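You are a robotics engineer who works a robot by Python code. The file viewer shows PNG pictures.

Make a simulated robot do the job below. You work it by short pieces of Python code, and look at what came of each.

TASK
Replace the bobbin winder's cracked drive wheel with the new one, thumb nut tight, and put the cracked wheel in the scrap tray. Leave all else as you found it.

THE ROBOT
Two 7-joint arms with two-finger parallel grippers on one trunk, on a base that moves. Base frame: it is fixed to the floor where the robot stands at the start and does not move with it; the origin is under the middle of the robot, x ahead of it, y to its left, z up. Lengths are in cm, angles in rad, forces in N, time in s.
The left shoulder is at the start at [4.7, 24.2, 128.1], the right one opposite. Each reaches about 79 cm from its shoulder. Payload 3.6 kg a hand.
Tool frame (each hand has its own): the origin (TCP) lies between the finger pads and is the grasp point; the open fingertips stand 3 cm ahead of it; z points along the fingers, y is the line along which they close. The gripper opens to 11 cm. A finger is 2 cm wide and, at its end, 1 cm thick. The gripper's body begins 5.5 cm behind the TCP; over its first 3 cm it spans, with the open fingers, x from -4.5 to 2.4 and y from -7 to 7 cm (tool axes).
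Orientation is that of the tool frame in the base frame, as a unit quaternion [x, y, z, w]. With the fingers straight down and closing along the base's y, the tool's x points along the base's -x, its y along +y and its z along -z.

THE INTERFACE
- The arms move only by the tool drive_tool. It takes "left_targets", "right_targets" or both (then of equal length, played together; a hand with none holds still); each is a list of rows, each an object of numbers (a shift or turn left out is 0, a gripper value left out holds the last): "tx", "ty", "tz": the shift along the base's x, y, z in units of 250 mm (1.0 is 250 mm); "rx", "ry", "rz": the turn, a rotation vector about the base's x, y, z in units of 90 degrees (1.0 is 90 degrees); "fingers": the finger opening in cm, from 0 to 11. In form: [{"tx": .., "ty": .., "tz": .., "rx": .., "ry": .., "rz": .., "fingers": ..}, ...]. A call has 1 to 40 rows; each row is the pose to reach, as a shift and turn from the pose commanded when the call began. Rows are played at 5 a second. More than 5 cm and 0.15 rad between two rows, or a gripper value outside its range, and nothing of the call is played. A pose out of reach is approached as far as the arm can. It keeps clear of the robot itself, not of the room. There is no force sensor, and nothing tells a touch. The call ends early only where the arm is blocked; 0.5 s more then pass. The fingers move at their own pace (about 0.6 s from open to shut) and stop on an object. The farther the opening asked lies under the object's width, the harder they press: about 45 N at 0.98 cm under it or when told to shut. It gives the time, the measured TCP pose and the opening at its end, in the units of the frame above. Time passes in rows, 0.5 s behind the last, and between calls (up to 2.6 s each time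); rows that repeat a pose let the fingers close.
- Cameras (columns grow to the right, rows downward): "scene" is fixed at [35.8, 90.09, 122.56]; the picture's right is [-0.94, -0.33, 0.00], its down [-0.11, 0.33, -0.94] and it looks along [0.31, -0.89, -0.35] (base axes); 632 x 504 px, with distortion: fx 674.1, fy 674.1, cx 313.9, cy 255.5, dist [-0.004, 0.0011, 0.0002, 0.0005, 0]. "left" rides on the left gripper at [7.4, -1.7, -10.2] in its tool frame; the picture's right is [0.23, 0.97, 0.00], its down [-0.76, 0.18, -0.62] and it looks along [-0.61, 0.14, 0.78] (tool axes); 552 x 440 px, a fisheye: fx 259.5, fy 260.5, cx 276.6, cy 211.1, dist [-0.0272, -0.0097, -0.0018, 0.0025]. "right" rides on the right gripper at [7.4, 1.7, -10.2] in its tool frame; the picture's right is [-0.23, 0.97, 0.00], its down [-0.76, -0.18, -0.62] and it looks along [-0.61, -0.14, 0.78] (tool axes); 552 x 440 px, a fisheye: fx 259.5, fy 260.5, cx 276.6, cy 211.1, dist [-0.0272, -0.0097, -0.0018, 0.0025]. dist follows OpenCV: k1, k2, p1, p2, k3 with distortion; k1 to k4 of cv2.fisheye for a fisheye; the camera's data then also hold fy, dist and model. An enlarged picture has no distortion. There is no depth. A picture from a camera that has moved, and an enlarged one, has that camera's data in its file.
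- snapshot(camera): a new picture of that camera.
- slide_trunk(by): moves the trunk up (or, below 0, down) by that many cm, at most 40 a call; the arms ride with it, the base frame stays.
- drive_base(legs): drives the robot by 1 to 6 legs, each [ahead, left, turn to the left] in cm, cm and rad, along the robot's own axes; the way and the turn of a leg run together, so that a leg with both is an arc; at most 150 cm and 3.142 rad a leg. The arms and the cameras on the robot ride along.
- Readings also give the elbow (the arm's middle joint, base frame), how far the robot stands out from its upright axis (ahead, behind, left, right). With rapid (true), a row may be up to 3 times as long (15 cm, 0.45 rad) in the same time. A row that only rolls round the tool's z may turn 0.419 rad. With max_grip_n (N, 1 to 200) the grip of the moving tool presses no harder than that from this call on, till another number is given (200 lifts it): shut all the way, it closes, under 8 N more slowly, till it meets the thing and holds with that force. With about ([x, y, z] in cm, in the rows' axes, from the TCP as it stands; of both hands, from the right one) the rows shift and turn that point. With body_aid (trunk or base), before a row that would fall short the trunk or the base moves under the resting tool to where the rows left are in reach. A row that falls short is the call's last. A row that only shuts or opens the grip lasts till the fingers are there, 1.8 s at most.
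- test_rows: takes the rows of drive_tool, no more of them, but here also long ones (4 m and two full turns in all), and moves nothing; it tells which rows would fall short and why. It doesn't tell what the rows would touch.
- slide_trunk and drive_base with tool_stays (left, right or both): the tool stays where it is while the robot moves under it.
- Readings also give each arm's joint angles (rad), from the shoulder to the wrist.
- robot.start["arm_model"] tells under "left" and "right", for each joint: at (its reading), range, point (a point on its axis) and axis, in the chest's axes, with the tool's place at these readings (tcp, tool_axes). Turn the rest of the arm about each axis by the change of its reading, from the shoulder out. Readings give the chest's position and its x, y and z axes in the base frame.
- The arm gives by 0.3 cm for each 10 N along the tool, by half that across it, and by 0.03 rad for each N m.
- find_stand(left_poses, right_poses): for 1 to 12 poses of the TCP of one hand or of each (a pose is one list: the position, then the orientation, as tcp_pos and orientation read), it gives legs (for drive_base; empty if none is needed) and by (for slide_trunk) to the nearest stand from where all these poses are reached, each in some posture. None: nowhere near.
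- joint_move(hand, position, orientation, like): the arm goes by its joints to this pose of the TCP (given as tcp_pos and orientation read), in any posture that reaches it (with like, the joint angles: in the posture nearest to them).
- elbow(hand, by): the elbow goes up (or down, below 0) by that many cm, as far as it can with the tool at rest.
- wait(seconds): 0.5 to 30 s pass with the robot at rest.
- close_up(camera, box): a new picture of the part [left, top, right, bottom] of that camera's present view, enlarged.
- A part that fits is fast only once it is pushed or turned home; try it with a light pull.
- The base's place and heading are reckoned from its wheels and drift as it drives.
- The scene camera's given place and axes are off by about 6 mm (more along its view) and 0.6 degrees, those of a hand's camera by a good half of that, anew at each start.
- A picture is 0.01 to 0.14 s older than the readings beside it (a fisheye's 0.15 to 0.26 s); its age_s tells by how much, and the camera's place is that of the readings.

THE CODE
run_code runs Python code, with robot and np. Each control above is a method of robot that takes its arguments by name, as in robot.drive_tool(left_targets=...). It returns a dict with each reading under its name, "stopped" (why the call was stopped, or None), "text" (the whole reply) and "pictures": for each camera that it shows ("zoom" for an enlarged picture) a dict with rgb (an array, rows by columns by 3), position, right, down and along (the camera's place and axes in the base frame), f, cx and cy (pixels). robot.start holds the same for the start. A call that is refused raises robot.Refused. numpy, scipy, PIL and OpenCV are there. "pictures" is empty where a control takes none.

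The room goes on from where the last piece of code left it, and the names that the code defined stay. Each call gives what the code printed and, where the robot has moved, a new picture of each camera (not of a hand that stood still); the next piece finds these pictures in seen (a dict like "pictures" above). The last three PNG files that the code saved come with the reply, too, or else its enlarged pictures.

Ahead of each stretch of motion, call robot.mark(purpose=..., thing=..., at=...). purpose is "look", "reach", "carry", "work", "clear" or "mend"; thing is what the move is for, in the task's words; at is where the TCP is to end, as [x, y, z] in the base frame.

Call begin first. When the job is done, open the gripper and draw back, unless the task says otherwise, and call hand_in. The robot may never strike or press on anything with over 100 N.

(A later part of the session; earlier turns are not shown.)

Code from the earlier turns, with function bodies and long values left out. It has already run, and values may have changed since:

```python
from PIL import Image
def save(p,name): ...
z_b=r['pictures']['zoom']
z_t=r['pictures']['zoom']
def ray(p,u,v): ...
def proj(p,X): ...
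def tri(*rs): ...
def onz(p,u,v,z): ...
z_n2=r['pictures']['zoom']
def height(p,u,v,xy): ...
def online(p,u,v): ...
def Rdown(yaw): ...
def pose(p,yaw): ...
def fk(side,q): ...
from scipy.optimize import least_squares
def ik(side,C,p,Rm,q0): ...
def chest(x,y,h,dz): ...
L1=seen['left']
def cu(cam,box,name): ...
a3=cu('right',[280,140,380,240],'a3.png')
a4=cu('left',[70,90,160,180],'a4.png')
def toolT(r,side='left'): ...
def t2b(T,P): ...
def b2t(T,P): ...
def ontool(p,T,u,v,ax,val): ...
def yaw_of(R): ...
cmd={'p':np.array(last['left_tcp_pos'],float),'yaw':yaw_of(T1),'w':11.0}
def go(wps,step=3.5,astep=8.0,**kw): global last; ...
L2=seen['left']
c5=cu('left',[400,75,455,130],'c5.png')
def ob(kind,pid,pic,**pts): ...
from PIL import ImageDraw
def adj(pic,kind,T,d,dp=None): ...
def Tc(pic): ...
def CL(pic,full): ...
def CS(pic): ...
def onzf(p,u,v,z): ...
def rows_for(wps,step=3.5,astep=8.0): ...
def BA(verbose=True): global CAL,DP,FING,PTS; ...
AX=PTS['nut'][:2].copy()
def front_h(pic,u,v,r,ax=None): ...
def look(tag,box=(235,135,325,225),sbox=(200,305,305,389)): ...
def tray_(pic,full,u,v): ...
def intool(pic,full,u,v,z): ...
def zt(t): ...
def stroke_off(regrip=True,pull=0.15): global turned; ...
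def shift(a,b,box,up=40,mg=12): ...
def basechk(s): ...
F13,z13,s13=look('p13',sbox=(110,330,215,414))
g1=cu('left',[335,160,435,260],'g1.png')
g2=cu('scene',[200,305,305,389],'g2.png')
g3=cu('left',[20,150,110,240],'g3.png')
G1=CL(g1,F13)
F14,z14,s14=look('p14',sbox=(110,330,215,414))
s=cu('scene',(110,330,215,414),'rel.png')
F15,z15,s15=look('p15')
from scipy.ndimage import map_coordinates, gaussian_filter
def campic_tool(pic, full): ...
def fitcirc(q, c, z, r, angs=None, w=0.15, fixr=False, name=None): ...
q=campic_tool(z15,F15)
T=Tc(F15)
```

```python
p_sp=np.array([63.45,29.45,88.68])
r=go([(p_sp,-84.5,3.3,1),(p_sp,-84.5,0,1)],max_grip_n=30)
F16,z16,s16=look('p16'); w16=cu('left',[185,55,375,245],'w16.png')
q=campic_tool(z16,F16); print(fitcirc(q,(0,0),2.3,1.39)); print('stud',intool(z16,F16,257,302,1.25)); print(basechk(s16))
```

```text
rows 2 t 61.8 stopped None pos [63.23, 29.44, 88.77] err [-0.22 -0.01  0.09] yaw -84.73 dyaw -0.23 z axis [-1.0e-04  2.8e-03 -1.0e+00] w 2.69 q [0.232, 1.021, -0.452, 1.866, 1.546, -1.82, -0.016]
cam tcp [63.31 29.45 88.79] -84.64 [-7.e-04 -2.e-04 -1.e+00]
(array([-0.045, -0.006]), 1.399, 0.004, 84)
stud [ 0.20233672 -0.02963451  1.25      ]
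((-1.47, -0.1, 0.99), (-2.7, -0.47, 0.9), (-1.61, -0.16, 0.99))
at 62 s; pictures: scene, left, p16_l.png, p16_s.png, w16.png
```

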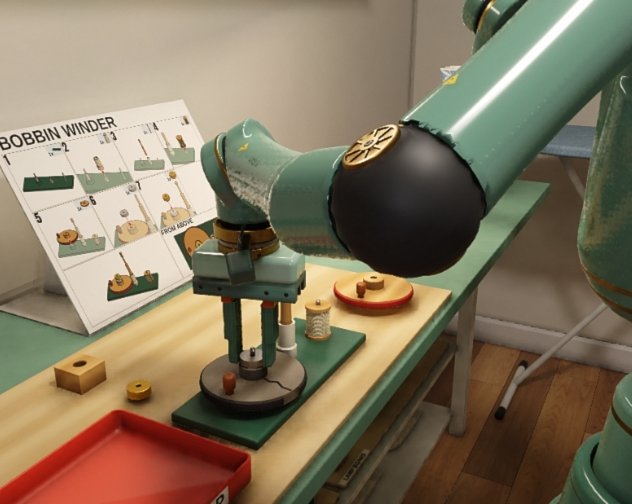

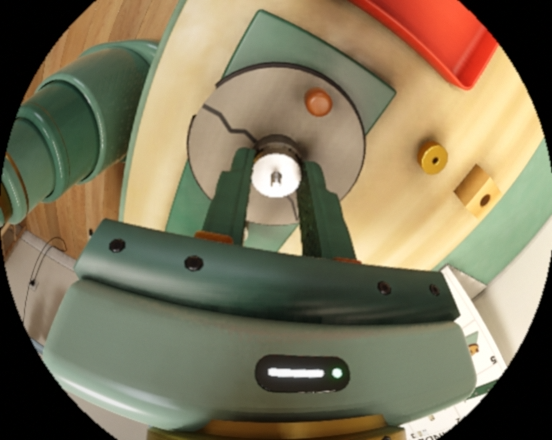

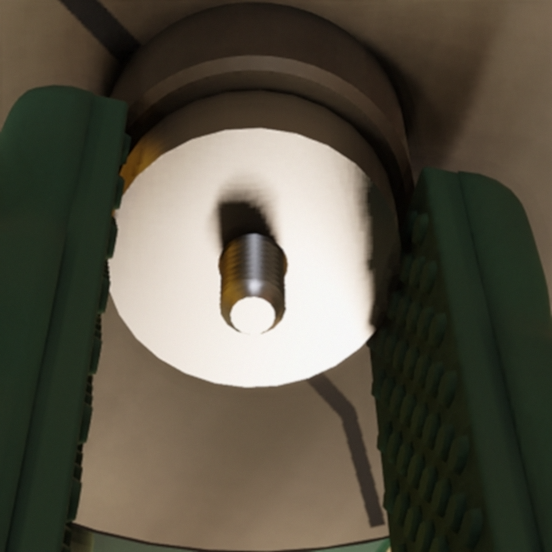

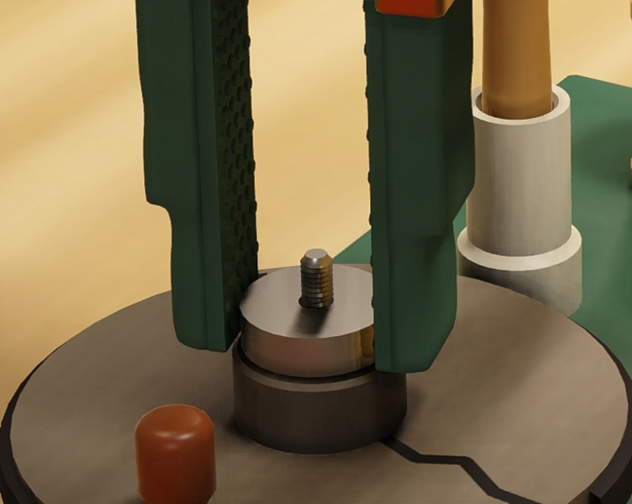

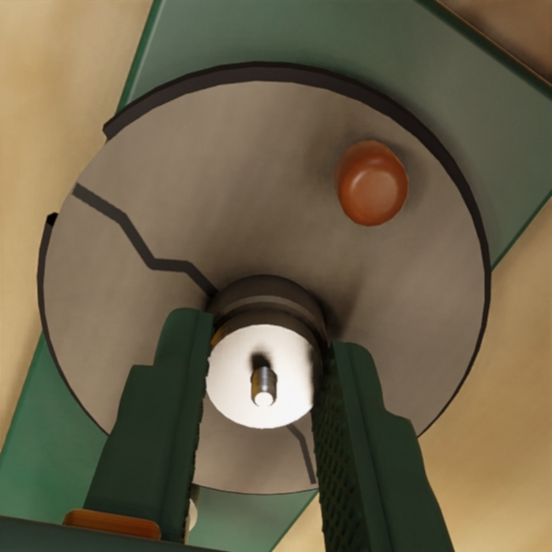

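```python
robot.mark(purpose='carry',thing='spacer',at=[75.5,27,83.9])
r=go([(p_sp+[0,0,0.4],-84.5,0,1),(p_sp+[0,0,2.6],-84.5,0,3)])
F17,z17,s17=look('p17'); w17=cu('left',[185,45,375,235],'w17.png')
q=campic_tool(z17,F17); print(fitcirc(q,(0,0),2.3,1.39)); print(basechk(s17))
```

```text
rows 4 t 62.9 stopped None pos [63.27, 29.46, 91.49] err [-0.18  0.01  0.21] yaw -84.65 dyaw -0.15 z axis [-0.0015  0.0013 -1.    ] w 2.69 q [0.262, 1.075, -0.449, 1.923, 1.627, -1.864, 0.04]
cam tcp [63.36 29.4  91.52] -84.62 [ 2.1e-03  7.0e-04 -1.0e+00]
(array([-0.045, -0.007]), 1.399, 0.004, 87)
((-1.48, -0.1, 0.99), (-2.6, -0.54, 0.91), (-1.62, -0.16, 0.99))
at 63 s; pictures: scene, left, p17_l.png, p17_s.png, w17.png
```

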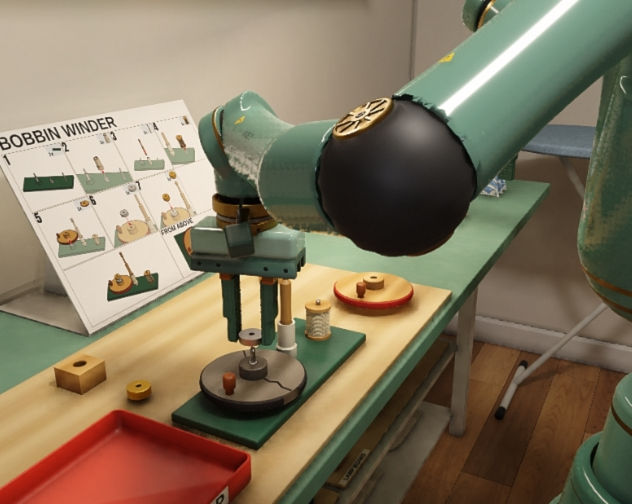

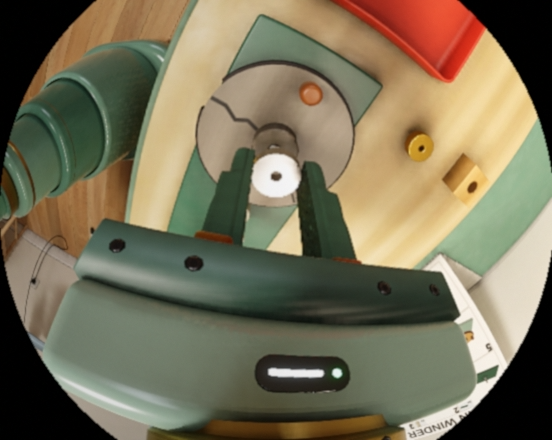

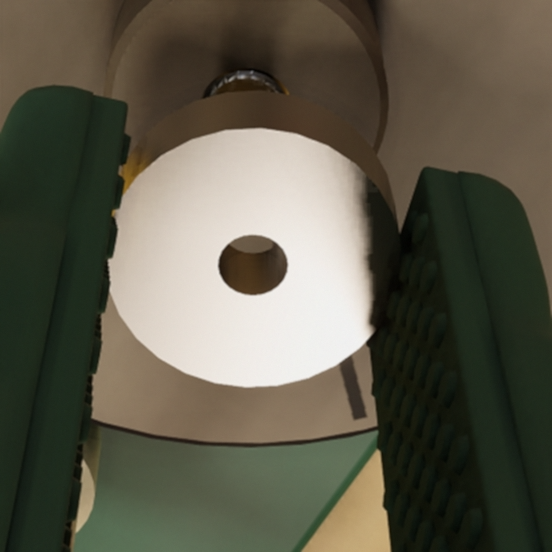

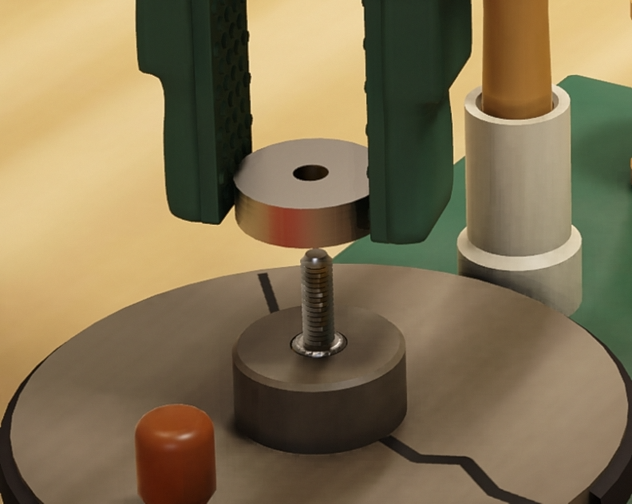

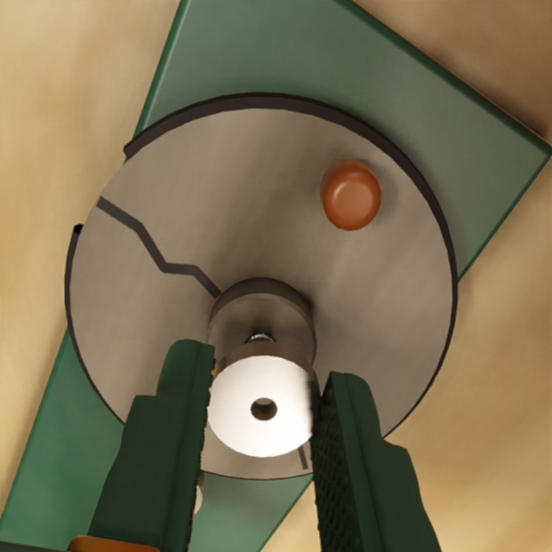

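```python
p_sprest=np.array([75.5,27,83.8])
r=go([([66,29,92.0],-84.5,0),([70,28,91.3],-84.5,0),([74,27.2,88.5],-84.5,0),([75.5,27,85.6],-84.5,0),([75.5,27,84.4],-84.5,0),(p_sprest,-84.5,0,2)])
F18,z18,s18=look('p18',sbox=(120,320,225,404))
```

```text
rows 9 t 65.1 stopped None pos [75.36, 27.07, 83.93] err [-0.14  0.07  0.13] yaw -84.73 dyaw -0.23 z axis [ 0.0013  0.0015 -1.    ] w 2.69 q [0.621, 0.681, -0.534, 1.168, 1.367, -1.772, -0.407]
cam tcp [75.54 26.93 83.91] -84.63 [ 3.0e-04  1.3e-03 -1.0e+00]
at 65 s; pictures: scene, left, p18_l.png, p18_s.png
```

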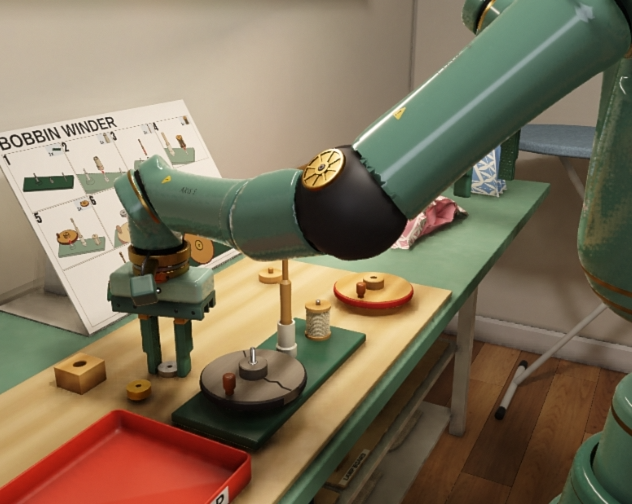

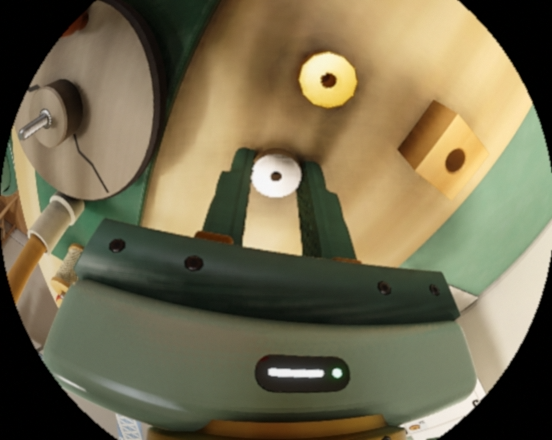

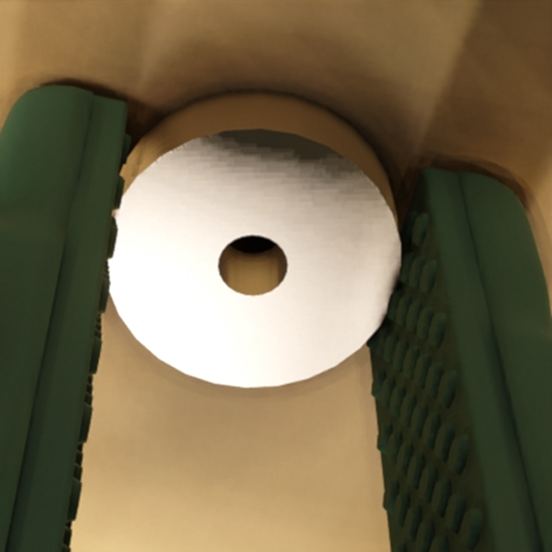

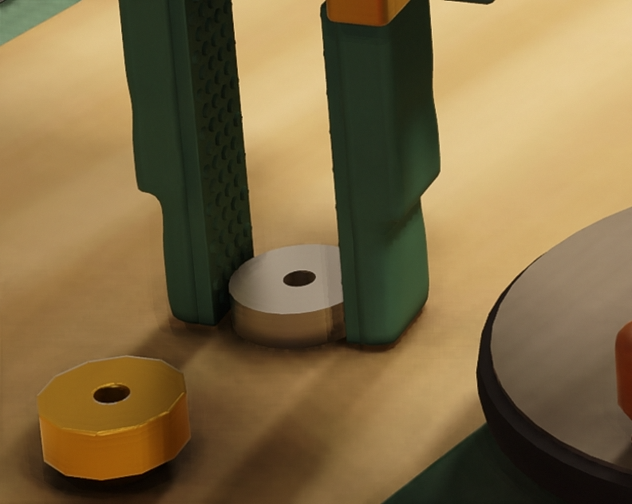

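```python
robot.mark(purpose='clear',thing='spacer',at=[75.5,27,86.5])
r=go([(cmd['p'],-84.5,3.9,1)])
s=cu('scene',(120,320,225,404),'rel.png'); print('spacer after release',shift(s18,s,(270,262,330,295),up=12)); s_sprest=s
robot.mark(purpose='reach',thing='cracked wheel',at=[63.45,29.4,87.4])
p_wh=np.array([63.42,29.42,87.3])
r=go([([75.5,27,85.9],-84.5,4.0,1),([74.3,27.3,89.4],-84.5,4.3),([70,28.3,92.2],-84.5,4.4),([65,29.2,92.6],-84.5,4.4),([63.42,29.42,91.5],-84.5,4.4),([63.42,29.42,88.5],-84.5,4.4,2),(p_wh,-84.5,4.4,2)])
F19,z19,s19=look('p19',box=(225,130,335,240))
q=campic_tool(z19,F19)
for z in (1.75,1.85): print(z,fitcirc(q,(0,0),z,1.5,w=.12,name='fit.png'))
```

```text
rows 1 t 65.7 stopped None pos [75.33, 26.94, 83.91] err [-0.17 -0.06  0.11] yaw -84.73 dyaw -0.23 z axis [ 0.0013  0.0015 -1.    ] w 3.89 q [0.623, 0.679, -0.534, 1.164, 1.367, -1.77, -0.41]
spacer after release (0.22, 1.01, 0.99)
rows 12 t 68.5 stopped None pos [63.3, 29.36, 87.36] err [-0.12 -0.06  0.06] yaw -84.73 dyaw -0.23 z axis [-0.0015  0.0013 -1.    ] w 4.5 q [0.209, 0.983, -0.433, 1.833, 1.506, -1.812, -0.049]
cam tcp [63.46 29.36 87.38] -84.6 [-1.7e-03  9.0e-04 -1.0e+00]
1.75 (array([ 0.02 , -0.056]), 1.482, 0.002, 83)
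1.85 (array([-0.04 , -0.042]), 1.495, 0.002, 82)
at 69 s; pictures: scene, left, p19_l.png, p19_s.png, fit.png
```

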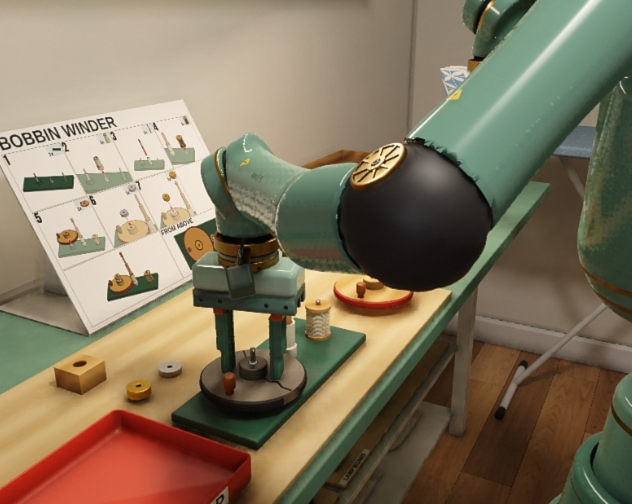

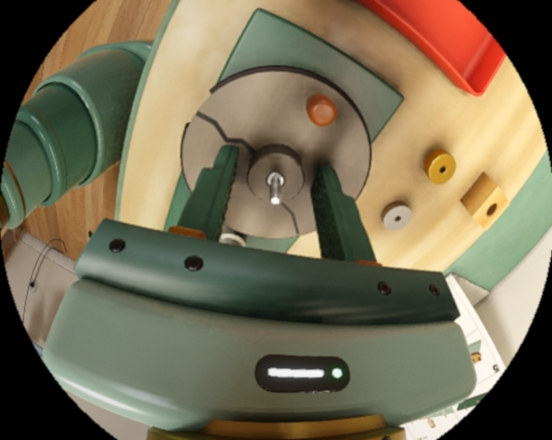

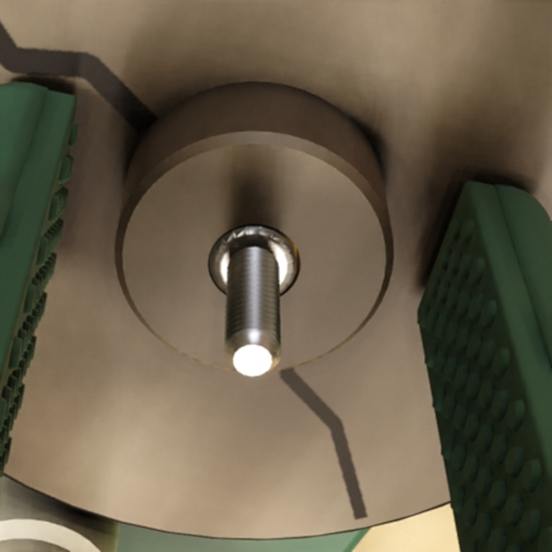

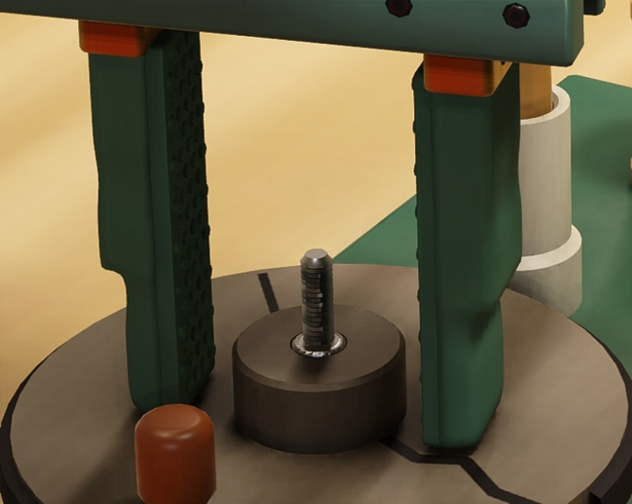

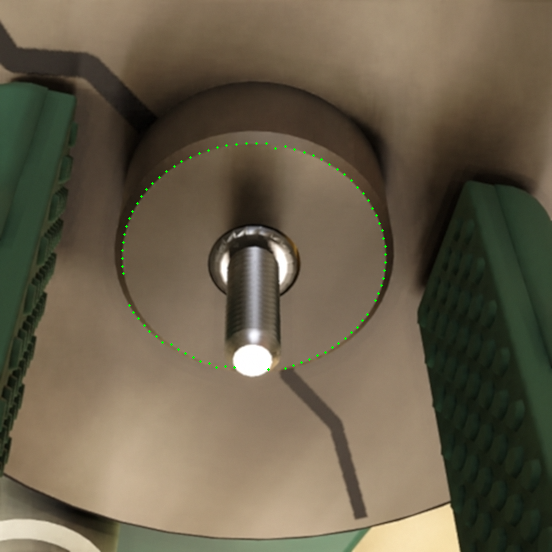

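```python
r=go([(p_wh,-84.5,0,1)],max_grip_n=40)
F20,z20,s20=look('p20',box=(225,130,335,240)); w20=cu('left',[170,20,400,250],'w20.png')
q=campic_tool(z20,F20); print(fitcirc(q,(0,0),1.85,1.5,w=.12))
robot.mark(purpose='carry',thing='cracked wheel',at=[68.5,48,85])
r=go([(p_wh+[0,0,0.5],-84.5,0,1),(p_wh+[-0.03,0,5.6],-84.5,0,5)])
F21,z21,s21=look('p21',box=(225,130,335,240),sbox=(190,300,320,404)); w21=cu('left',[170,20,400,250],'w21.png')
```

```text
rows 1 t 69.3 stopped None pos [63.23, 29.43, 87.37] err [-0.19  0.01  0.07] yaw -84.73 dyaw -0.23 z axis [-0.0015  0.0013 -1.    ] w 3.08 q [0.211, 0.983, -0.435, 1.834, 1.508, -1.813, -0.047]
cam tcp [63.27 29.41 87.49] -84.61 [-3.e-03 -2.e-04 -1.e+00]
(array([-0.036, -0.017]), 1.502, 0.003, 84)
rows 6 t 71.0 stopped None pos [63.17, 29.42, 93.0] err [-0.22  0.    0.1 ] yaw -84.65 dyaw -0.15 z axis [-0.0043  0.0012 -1.    ] w 3.08 q [0.278, 1.094, -0.435, 1.953, 1.681, -1.911, 0.077]
cam tcp [63.41 29.45 93.03] -84.61 [-0.0032  0.002  -1.    ]
at 71 s; pictures: scene, left, p21_l.png, p21_s.png, w21.png
```

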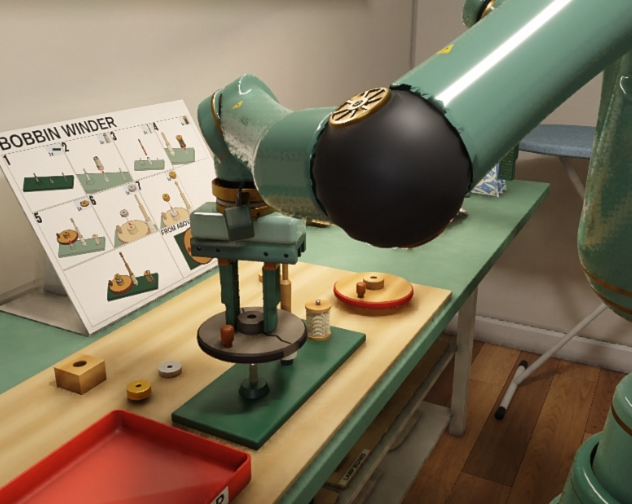

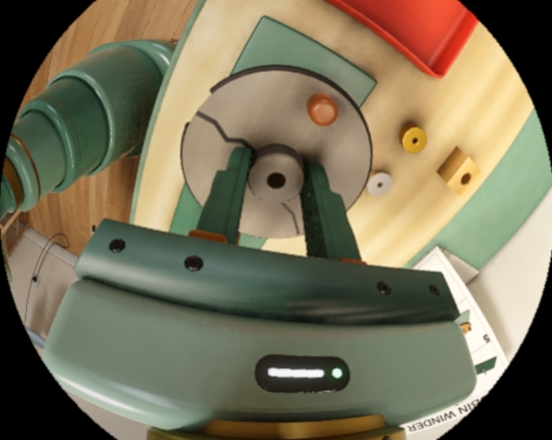

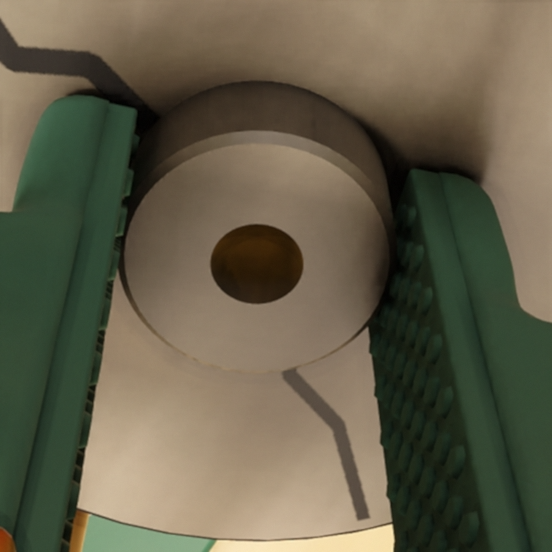

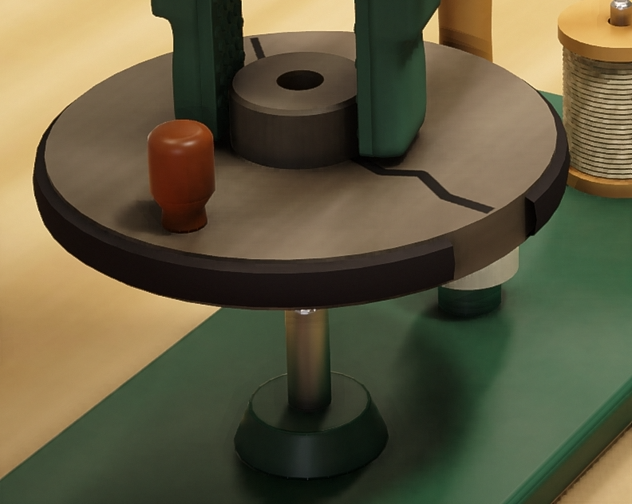

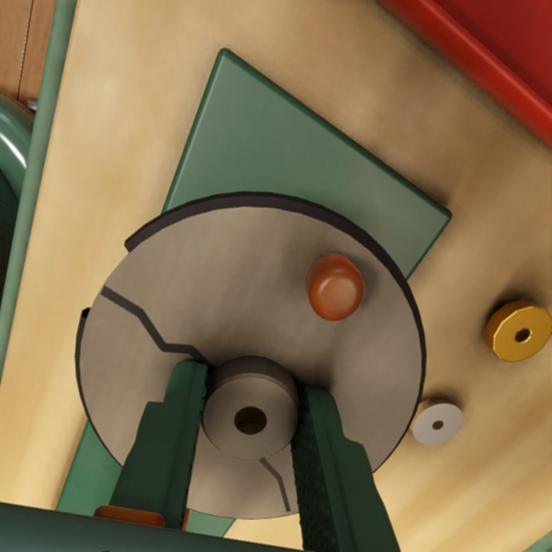

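```python
Q1=CL(L1,L1)
print(tri(ray(Q1,386,189),ray(CS(z_t),290,269),ray(CL(L2,L2),386,32)),tri(ray(Q1,401,85),ray(CS(z_t),619,380)))
cs=np.array([onzf(Q1,u,v,83.1) for u,v in [(401,85),(487,107),(459,193),(386,189)]]);print(cs.round(1),cs.mean(0))
print('post top',front_h(s21,310,428,1.3),'stud',tri(ray(CL(z19,F19),252,360),ray(CS(s19),316,253)))
print('new wheel: hub top',PTS['new'])
qn=CS(z_n2)
for n,(u,v,r_) in dict(hubtop=(334,193,1.6),hubbot=(334,240,1.6),wheeltop=(335,310,5.6),rimbot=(335,351,5.75)).items(): print(n,front_h(z_n2,u,v,r_,PTS['new'][:2]))
print('knob',tri(ray(qn,259,200),ray(CL(a4,L1),385,335),ray(adj(a3,'R',None,CAL['R']),435,284)))
```

```text
(array([74.75, 39.58, 83.63]), [0.47, 0.32, 0.72]) (array([58.52, 41.31, 82.96]), [0.18, 0.18])
[[58.3 41.2 83.1]
 [61.1 58.5 83.1]
 [77.9 55.2 83.1]
 [74.9 39.3 83.1]] [68.04655737 48.56567922 83.1       ]
post top [62.96 30.59 83.15] stud (array([63.37, 29.49, 87.62]), [0.02, 0.02])
new wheel: hub top [57.1267185  -1.49486554 84.69678749]
hubtop [5.678e+01 7.000e-02 8.457e+01]
hubbot [5.675e+01 6.000e-02 8.332e+01]
wheeltop [55.79  3.94 83.21]
rimbot [55.74  4.09 82.21]
knob (array([57.91,  3.02, 85.4 ]), [0.02, 0.07, 0.08])
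at 71 s; pictures: none, as the robot has not moved
```

```python
r=go([([63.7,31.5,93.1],-84.5,0),([65.3,38,93.0],-84.5,0),([67.2,45,91.2],-84.5,0),([68.05,48.2,89.2],-84.5,0),([68.05,48.5,86.4],-84.5,0,2),([68.05,48.5,85.25],-84.5,0,2)])
F22=robot.snapshot(camera='left')['pictures']['left']
t1=cu('scene',[20,370,260,504],'t1.png'); t2=cu('left',[130,0,430,300],'t2.png'); sh=cu('scene',[200,325,305,409],'shaft.png')
```

```text
rows 12 t 73.9 stopped None pos [67.96, 48.51, 85.74] err [-0.09  0.01  0.49] yaw -84.65 dyaw -0.15 z axis [-0.0015  0.0013 -1.    ] w 3.08 q [0.01, 1.129, -0.166, 1.358, 1.611, -1.51, -0.763]
at 74 s; pictures: scene, left, t1.png, t2.png, shaft.png
```

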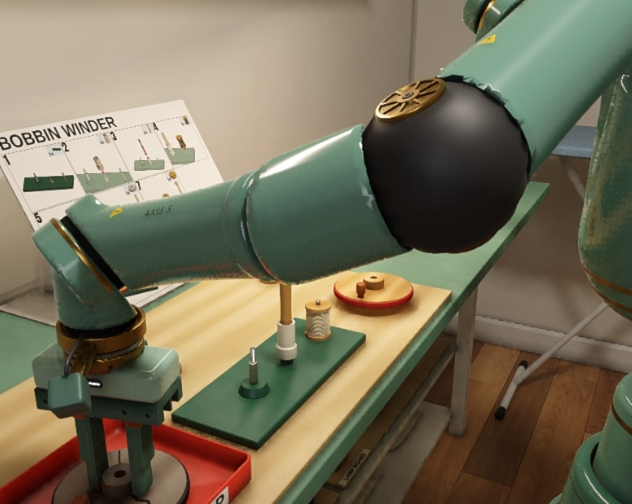

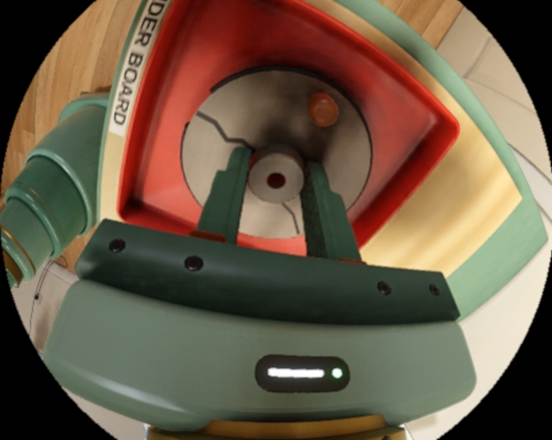

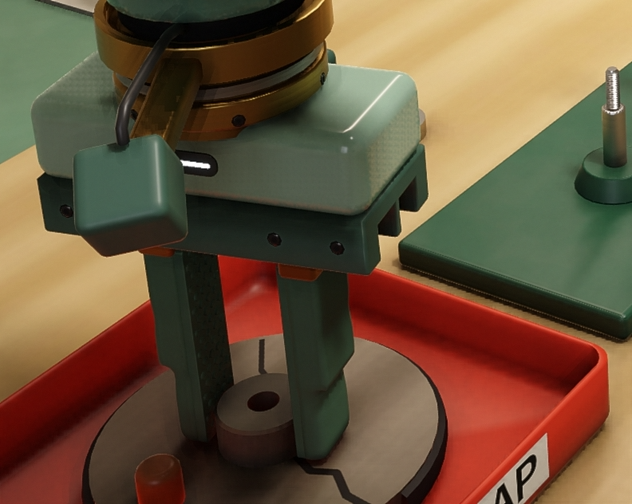

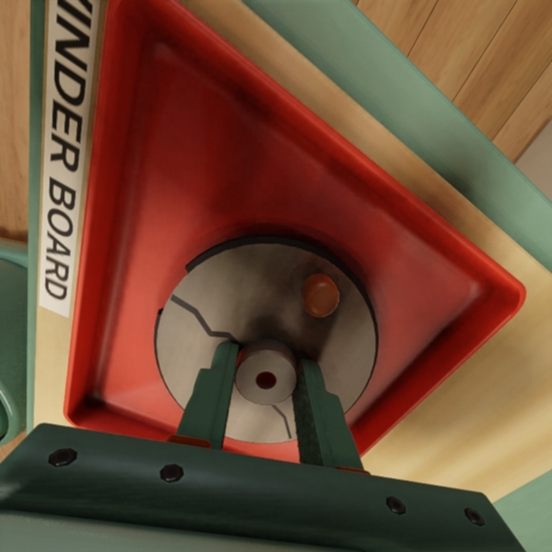

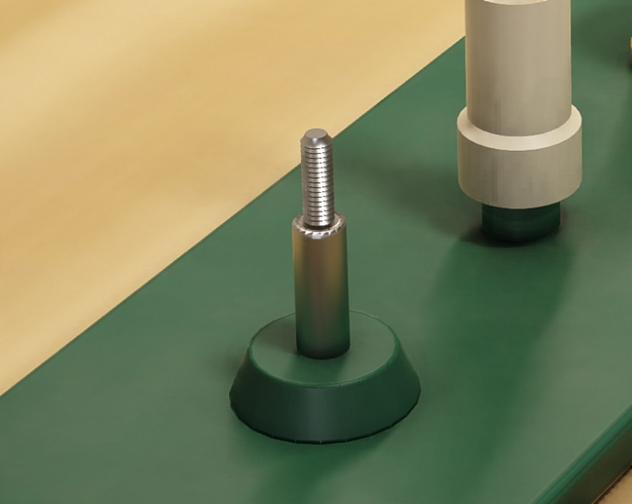

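```python
def spline(pts,spacing=3.6,ease=True):
    # smooth path through (pos,yaw,width) points from the commanded pose; returns one waypoint per row
    from scipy.interpolate import PchipInterpolator
    A=np.array([[*cmd['p'],cmd['yaw'],pts[0][2] if cmd['w']==0 else cmd['w']]]+[[*p,y,w] for p,y,w in pts],float)
    d=np.r_[0,np.cumsum(np.maximum(np.linalg.norm(np.diff(A[:,:3],axis=0),axis=1),np.abs(np.diff(A[:,3]))*spacing/7.0))]
    f=PchipInterpolator(d,A); n=int(np.ceil(d[-1]/spacing))+2
    v=np.ones(n); v[0]=v[-1]=0.35; v[1]=v[-2]=0.7; s=np.cumsum(v)/v.sum()*d[-1]
    return [(r[:3],float(r[3]),float(max(r[4],0))) for r in f(s)]
robot.mark(purpose='clear',thing='cracked wheel',at=[68.05,48.5,89])
r=go([([68.05,48.5,85.65],-84.5,0,1),([68.05,48.5,85.65],-84.5,4.4,1)])
wp=spline([([68.0,48.4,89.5],-84.5,4.4),([64,43,93.5],-84.5,4.4),([55.5,30,94.5],-84.5,4.4),([54.3,20,94.5],-84.5,4.4),([55.8,6,94],-84.5,4.4),([57.15,-1.5,91.5],-84.5,4.4)])
rows,_=rows_for(wp,step=4.9,astep=8.5); print(len(rows),robot.test_rows(left_targets=rows)['text'])
robot.mark(purpose='reach',thing='new wheel',at=[57.15,-1.5,86.5])
r=go(wp,step=4.9,astep=8.5); print(r['left_elbow'])
F23=robot.snapshot(camera='left')['pictures']['left']; z23=cu('left',(230,105,325,200),'z23.png'); s23=cu('scene',[318,240,423,324],'s23.png')
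```

```text
rows 2 t 74.9 stopped None pos [67.84, 48.43, 85.7] err [-0.21 -0.07  0.05] yaw -84.65 dyaw -0.15 z axis [-0.0015  0.0013 -1.    ] w 4.41 q [0.003, 1.136, -0.164, 1.368, 1.613, -1.508, -0.757]
19 every row is in reach
rows 19 t 79.2 stopped None pos [57.04, -1.56, 91.53] err [-0.11 -0.06  0.03] yaw -84.73 dyaw -0.23 z axis [-0.003   0.0027 -1.    ] w 4.41 q [0.747, 0.265, -0.93, 1.655, 1.573, -2.342, 0.759]
[49.51, 25.9, 105.25]
at 79 s; pictures: scene, left, z23.png, s23.png
```

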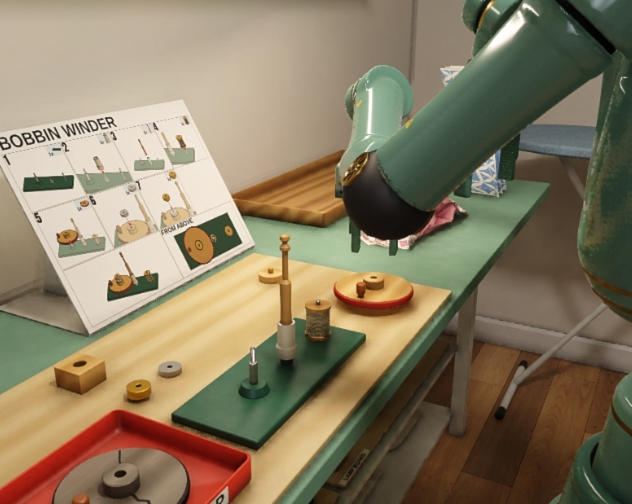

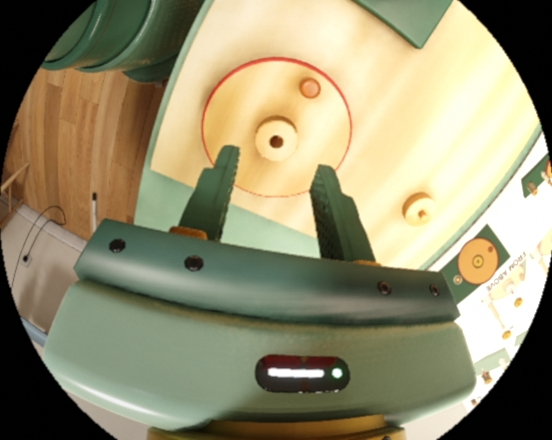

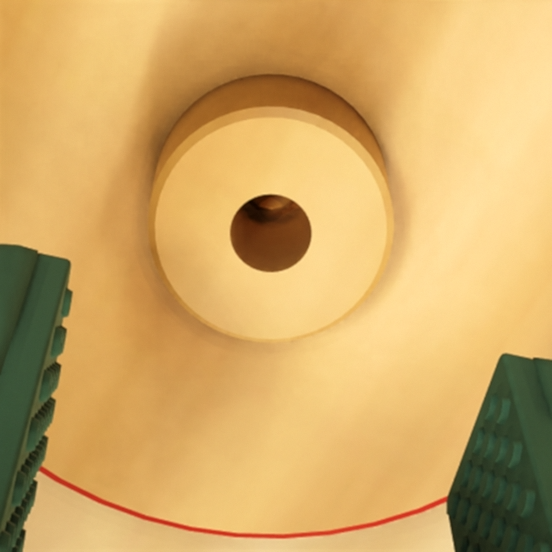

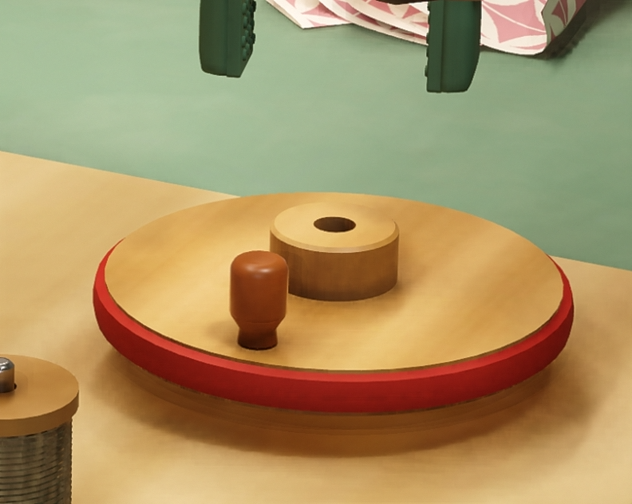

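```python
w23=cu('left',[190,45,365,220],'w23.png')
q=campic_tool(z23,F23)
for z in (6.7,6.9,7.1): print(z,fitcirc(q,(0,0),z,1.5,w=.07,name='fit.png'),fitcirc(q,(0,0),z,.53,w=.25))
q0=campic_tool(w21,F21); print('old disc',fitcirc(q0,(0,0),3.15,5.65,w=.12,angs=np.r_[-100:100:3],name='fit2.png'))
q=campic_tool(w23,F23)
for z in (8.0,8.2,8.4): print(z,fitcirc(q,(0,0),z,5.65,w=.15,angs=np.r_[-110:110:3,165:195:3],name='fit3.png'))
print(tri(ray(CL(z23,F23),271,232.5),ray(CS(s23),334.5,224)),Tc(F23)[:3,3])
```

```text
6.7 (array([ 0.121, -0.015]), 1.476, 0.015, 60) (array([ 0.189, -0.036]), 0.517, 0.001, 90)
6.9 (array([ 0.105, -0.016]), 1.493, 0.002, 90) (array([ 0.107, -0.016]), 0.523, 0.001, 90)
7.1 (array([0.023, 0.004]), 1.511, 0.002, 90) (array([0.024, 0.004]), 0.529, 0.001, 90)
old disc (array([ 0.023, -0.018]), 5.675, 0.005, 66)
8.0 (array([ 0.22 , -0.025]), 5.586, 0.005, 83)
8.2 (array([ 0.144, -0.007]), 5.647, 0.004, 83)
8.4 (array([0.068, 0.011]), 5.708, 0.006, 83)
(array([57.09, -1.51, 84.68]), [0.06, 0.06]) [57.03518239 -1.60356831 91.71452263]
at 79 s; pictures: fit.png, fit2.png, fit3.png
```

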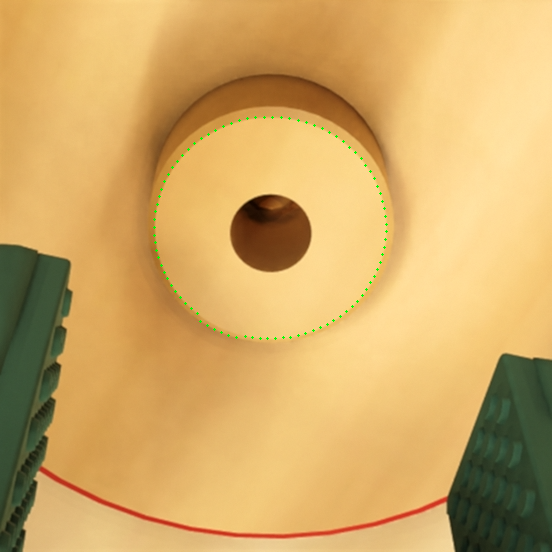

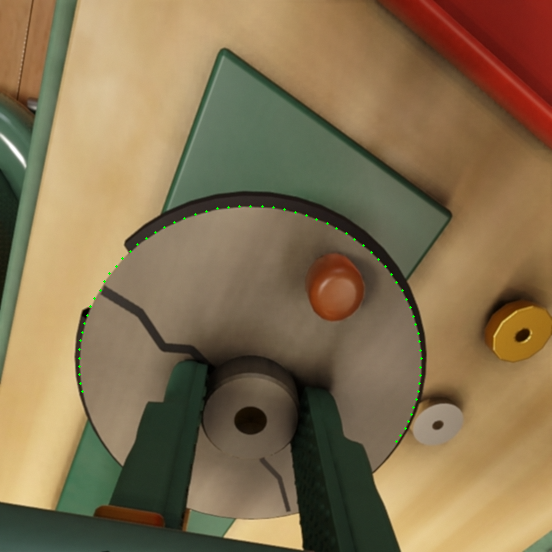

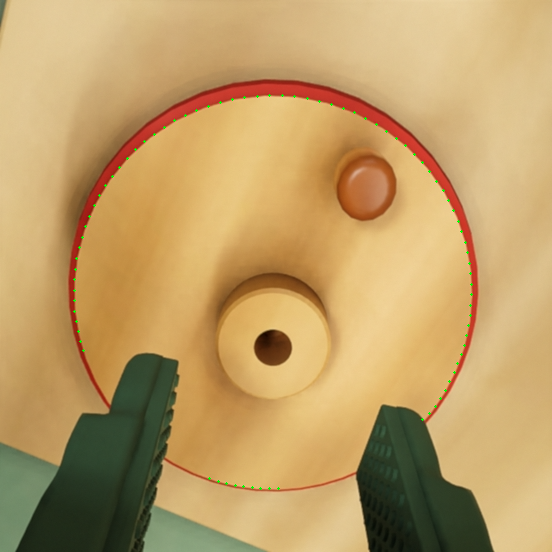

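```python
p_nw=np.array([57.14,-1.40,86.40])
r=go([([57.14,-1.42,89.2],-84.5,4.2,1),([57.14,-1.40,87.1],-84.5,4.0,1),(p_nw,-84.5,3.9,2),(p_nw,-84.5,0,1)],max_grip_n=40); print(r['left_elbow'])
F24,z24,s24=look('p24',box=(225,130,335,240),sbox=(318,240,423,324)); w24=cu('left',[170,20,400,250],'w24.png')
print(fitcirc(campic_tool(z24,F24),(0,0),1.85,1.5,w=.07),fitcirc(campic_tool(z24,F24),(0,0),1.85,.53,w=.2),fitcirc(campic_tool(w24,F24),(0,0),3.15,5.65,w=.15,angs=np.r_[-100:100:3]))
print('old',fitcirc(campic_tool(z21,F21),(0,0),1.85,1.5,w=.07),fitcirc(campic_tool(z21,F21),(0,0),1.85,.53,w=.2))
```

```text
rows 5 t 81.0 stopped None pos [56.97, -1.33, 86.52] err [-0.17  0.07  0.12] yaw -84.81 dyaw -0.31 z axis [ 0.0011  0.0071 -1.    ] w 3.13 q [0.672, 0.243, -0.932, 1.541, 1.354, -2.145, 0.562]
[47.55, 25.77, 103.65]
cam tcp [57.01 -1.47 86.59] -84.83 [ 0.0016  0.0034 -1.    ]
(array([-0.019, -0.018]), 1.499, 0.006, 90) (array([-0.006, -0.022]), 0.523, 0.001, 90) (array([ 0.051, -0.039]), 5.637, 0.005, 66)
old (array([-0.037, -0.014]), 1.503, 0.002, 87) (array([-0.035, -0.013]), 0.526, 0.002, 90)
at 81 s; pictures: scene, left, p24_l.png, p24_s.png, w24.png
```

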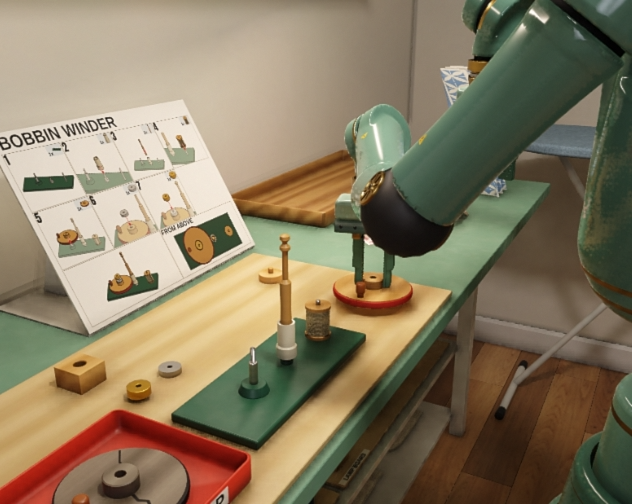

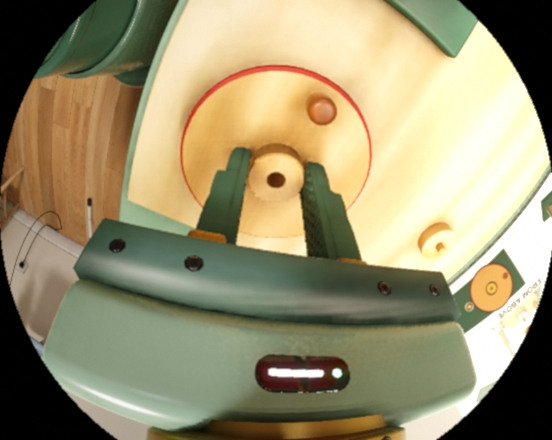

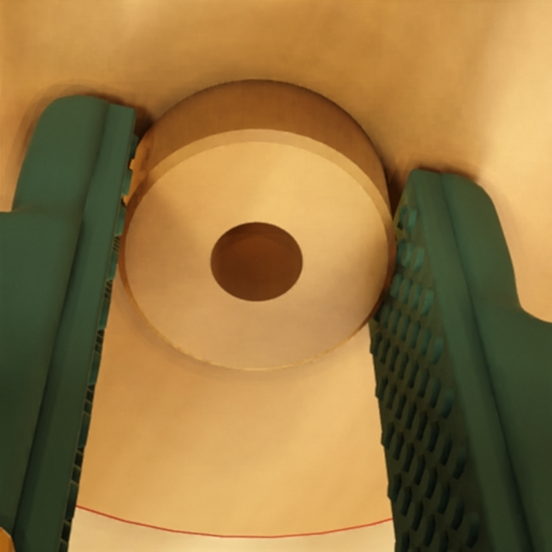

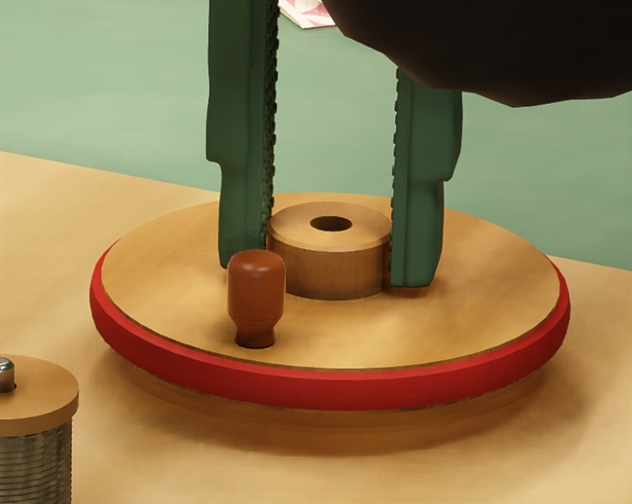

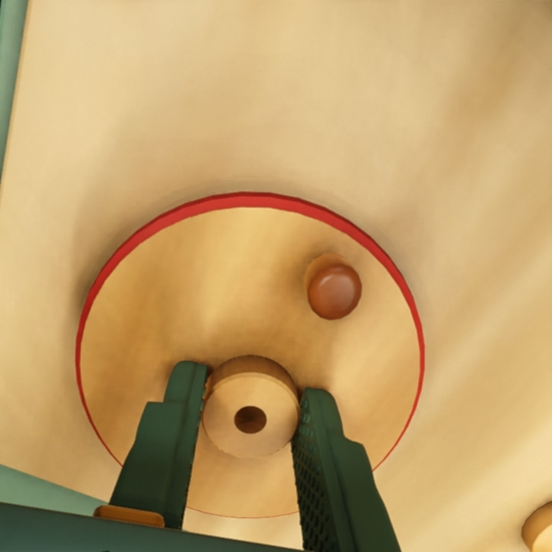

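```python
robot.mark(purpose='carry',thing='new wheel',at=[63.42,29.42,87.4])
wp=[(p_nw+[0,0,0.6],-84.5,0,1),(p_nw+[0,0,2.4],-84.5,0,1)]
keep=dict(cmd); cmd['p']=p_nw+[0,0,2.4]
sp=spline([([56.9,-0.6,91.8],-84.5,0),([55.0,7,94],-84.5,0),([53.0,18,94.3],-84.5,0),([53.8,26,94.3],-84.5,0),([58,31,94.1],-84.5,0),([61.5,30.7,93.6],-84.5,0),([63.39,29.42,92.9],-84.5,0)],spacing=3.0)
cmd.update(keep)
print(min(np.hypot(*(p[:2]-PTS['bob'][:2])) for p,_,_ in sp[:-1]))
r=go(wp+sp,step=4.9)
F25,z25,s25=look('p25',box=(225,130,335,240),sbox=(190,300,320,404)); w25=cu('left',[170,20,400,250],'w25.png')
print(fitcirc(campic_tool(z25,F25),(0,0),1.85,.53,w=.2))
print('hole in scene',shift(s21,s25,(270,64,332,96),up=20,mg=20),'post',shift(s21,s25,(225,420,400,485),up=12))
for b in [(195,30,255,90),(410,180,470,245)]: print('base corner in hand',shift(w21,w25,b,up=20,mg=20))
```

```text
8.026986644393308
rows 19 t 85.2 stopped None pos [63.28, 29.5, 92.99] err [-0.11  0.08  0.09] yaw -84.41 dyaw 0.09 z axis [-0.0016  0.0042 -1.    ] w 3.13 q [0.241, 1.054, -0.372, 1.955, 1.677, -1.965, 0.087]
cam tcp [63.18 29.45 93.12] -84.45 [-0.0014  0.0037 -1.    ]
(array([-0.011, -0.022]), 0.523, 0.002, 90)
hole in scene (-0.73, 3.27, 0.98) post (-0.1, -0.04, 0.99)
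base corner in hand (2.07, 5.03, 1.0)
base corner in hand (-0.8, 3.37, 0.99)
at 85 s; pictures: scene, left, p25_l.png, p25_s.png, w25.png
```

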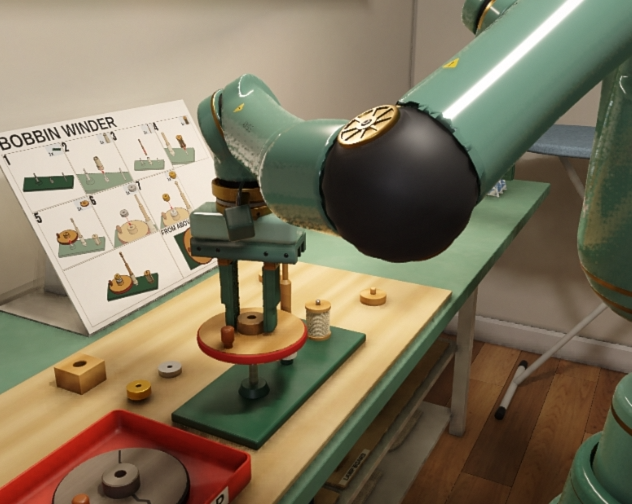

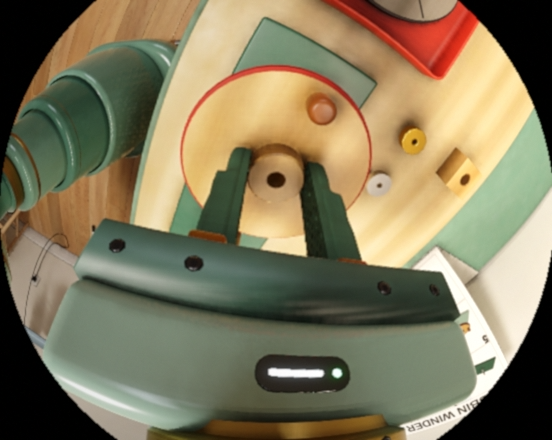

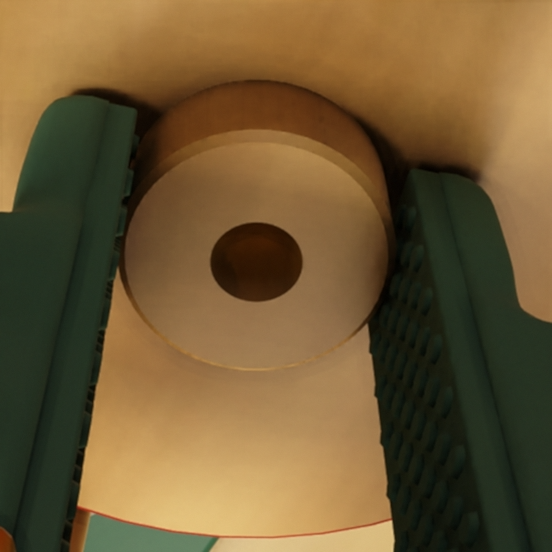

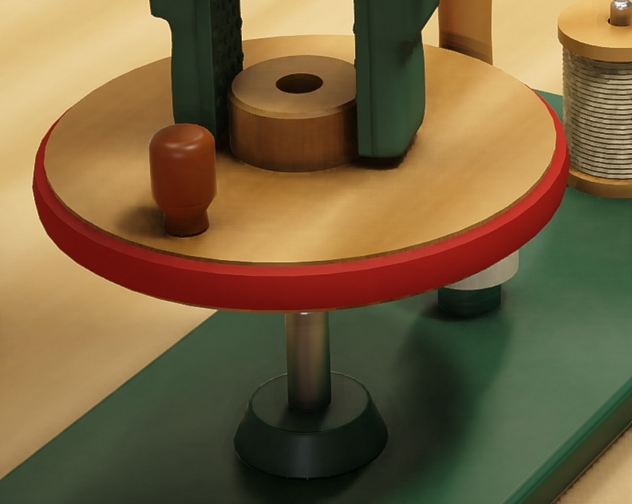

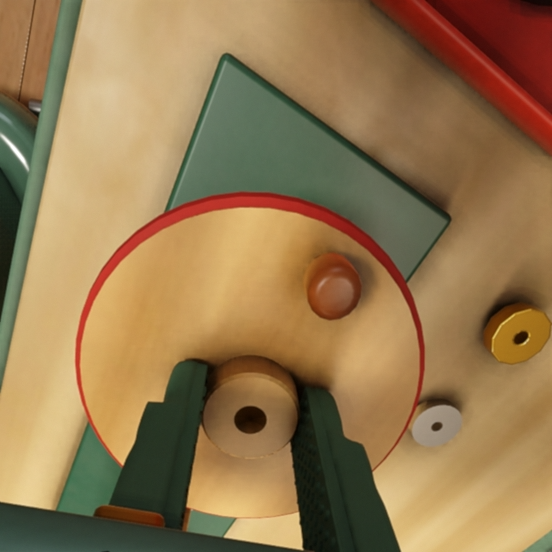

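```python
def lines_corner(pic,segs):
    # subpixel corner from two edges; segs: two (p0,p1) pixel segments
    im=gaussian_filter(pic['rgb'].astype(float),(0.8,0.8,0)); Ls=[]
    for a,b in segs:
        a,b=np.array(a,float),np.array(b,float); e=(b-a)/np.linalg.norm(b-a); n=np.array([-e[1],e[0]]); P=[]
        for s in np.linspace(0,1,25):
            t=np.linspace(-7,7,71); uv=a+(b-a)*s+t[:,None]*n
            pr=map_coordinates(im[...,0],[uv[:,1],uv[:,0]],order=1); g=gaussian_filter(np.abs(np.gradient(pr)),1.5); P.append(uv[np.argmax(g)])
        Ls.append(np.array(P))
    return Ls
def base_edges(pic,full,z,guess):
    # edges of the base plate in the tool frame, at tool depth z
    q=campic_tool(pic,full); out=[]
    for P in lines_corner(pic,guess):
        X=np.array([onzf(q,u,v,z)[:2] for u,v in P]); c=X.mean(0); d=np.linalg.svd(X-c)[2][0]; n=np.array([-d[1],d[0]]); n*=np.sign(n@c); out.append((n,c@n))
    return out
def edges_guess(pic,full,segs3d): return [tuple(proj(CL(pic,full),np.array(s))) for s in segs3d]
NLc,FLc,FRc=PTS['bNL'].copy(),PTS['bFL'].copy(),PTS['bFR'].copy(); NRc=NLc+FRc-FLc
def seg(a,b,s0,s1): return [a+(b-a)*s0,a+(b-a)*s1]
SEG=[seg(NLc,FLc,.06,.9),seg(NLc,NRc,.02,.15),seg(FLc,FRc,.02,.09)]
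def base_in_tool(pic,full,z):
    E=base_edges(pic,full,z,edges_guess(pic,full,SEG)); return [(np.round(n,3),round(float(d),3)) for n,d in E]
for n,pic,full,z in [('w20',w20,F20,87.42-81.86),('w16',w16,F16,88.79-81.86),('w17',w17,F17,91.5-81.86),('w21',w21,F21,93.03-81.86),('w25',w25,F25,93.03-81.86)]:
    try: print(n,base_in_tool(pic,full,z),Tc(full)[:3,2].round(4))
    except Exception as e: print(n,e)
save(w20,'w20.png')
```

```text
w20 [(array([0.958, 0.287]), 7.85), (array([ 0.261, -0.965]), 5.343), (array([-0.261,  0.965]), 5.401)] [-3.e-03 -2.e-04 -1.e+00]
w16 [(array([0.967, 0.254]), 7.937), (array([ 0.322, -0.947]), 5.58), (array([-0.447,  0.895]), 4.194)] [-7.e-04 -2.e-04 -1.e+00]
w17 [(array([0.962, 0.272]), 7.923), (array([ 0.349, -0.937]), 5.83), (array([-0.257,  0.966]), 5.49)] [ 2.1e-03  7.0e-04 -1.0e+00]
w21 [(array([0.962, 0.274]), 7.959), (array([ 0.259, -0.966]), 5.46), (array([-0.26 ,  0.966]), 5.522)] [-0.0032  0.002  -1.    ]
w25 [(array([0.96 , 0.281]), 7.872), (array([ 0.262, -0.965]), 5.357), (array([-0.265,  0.964]), 5.548)] [-0.0014  0.0037 -1.    ]
at 85 s; pictures: w20.png
```

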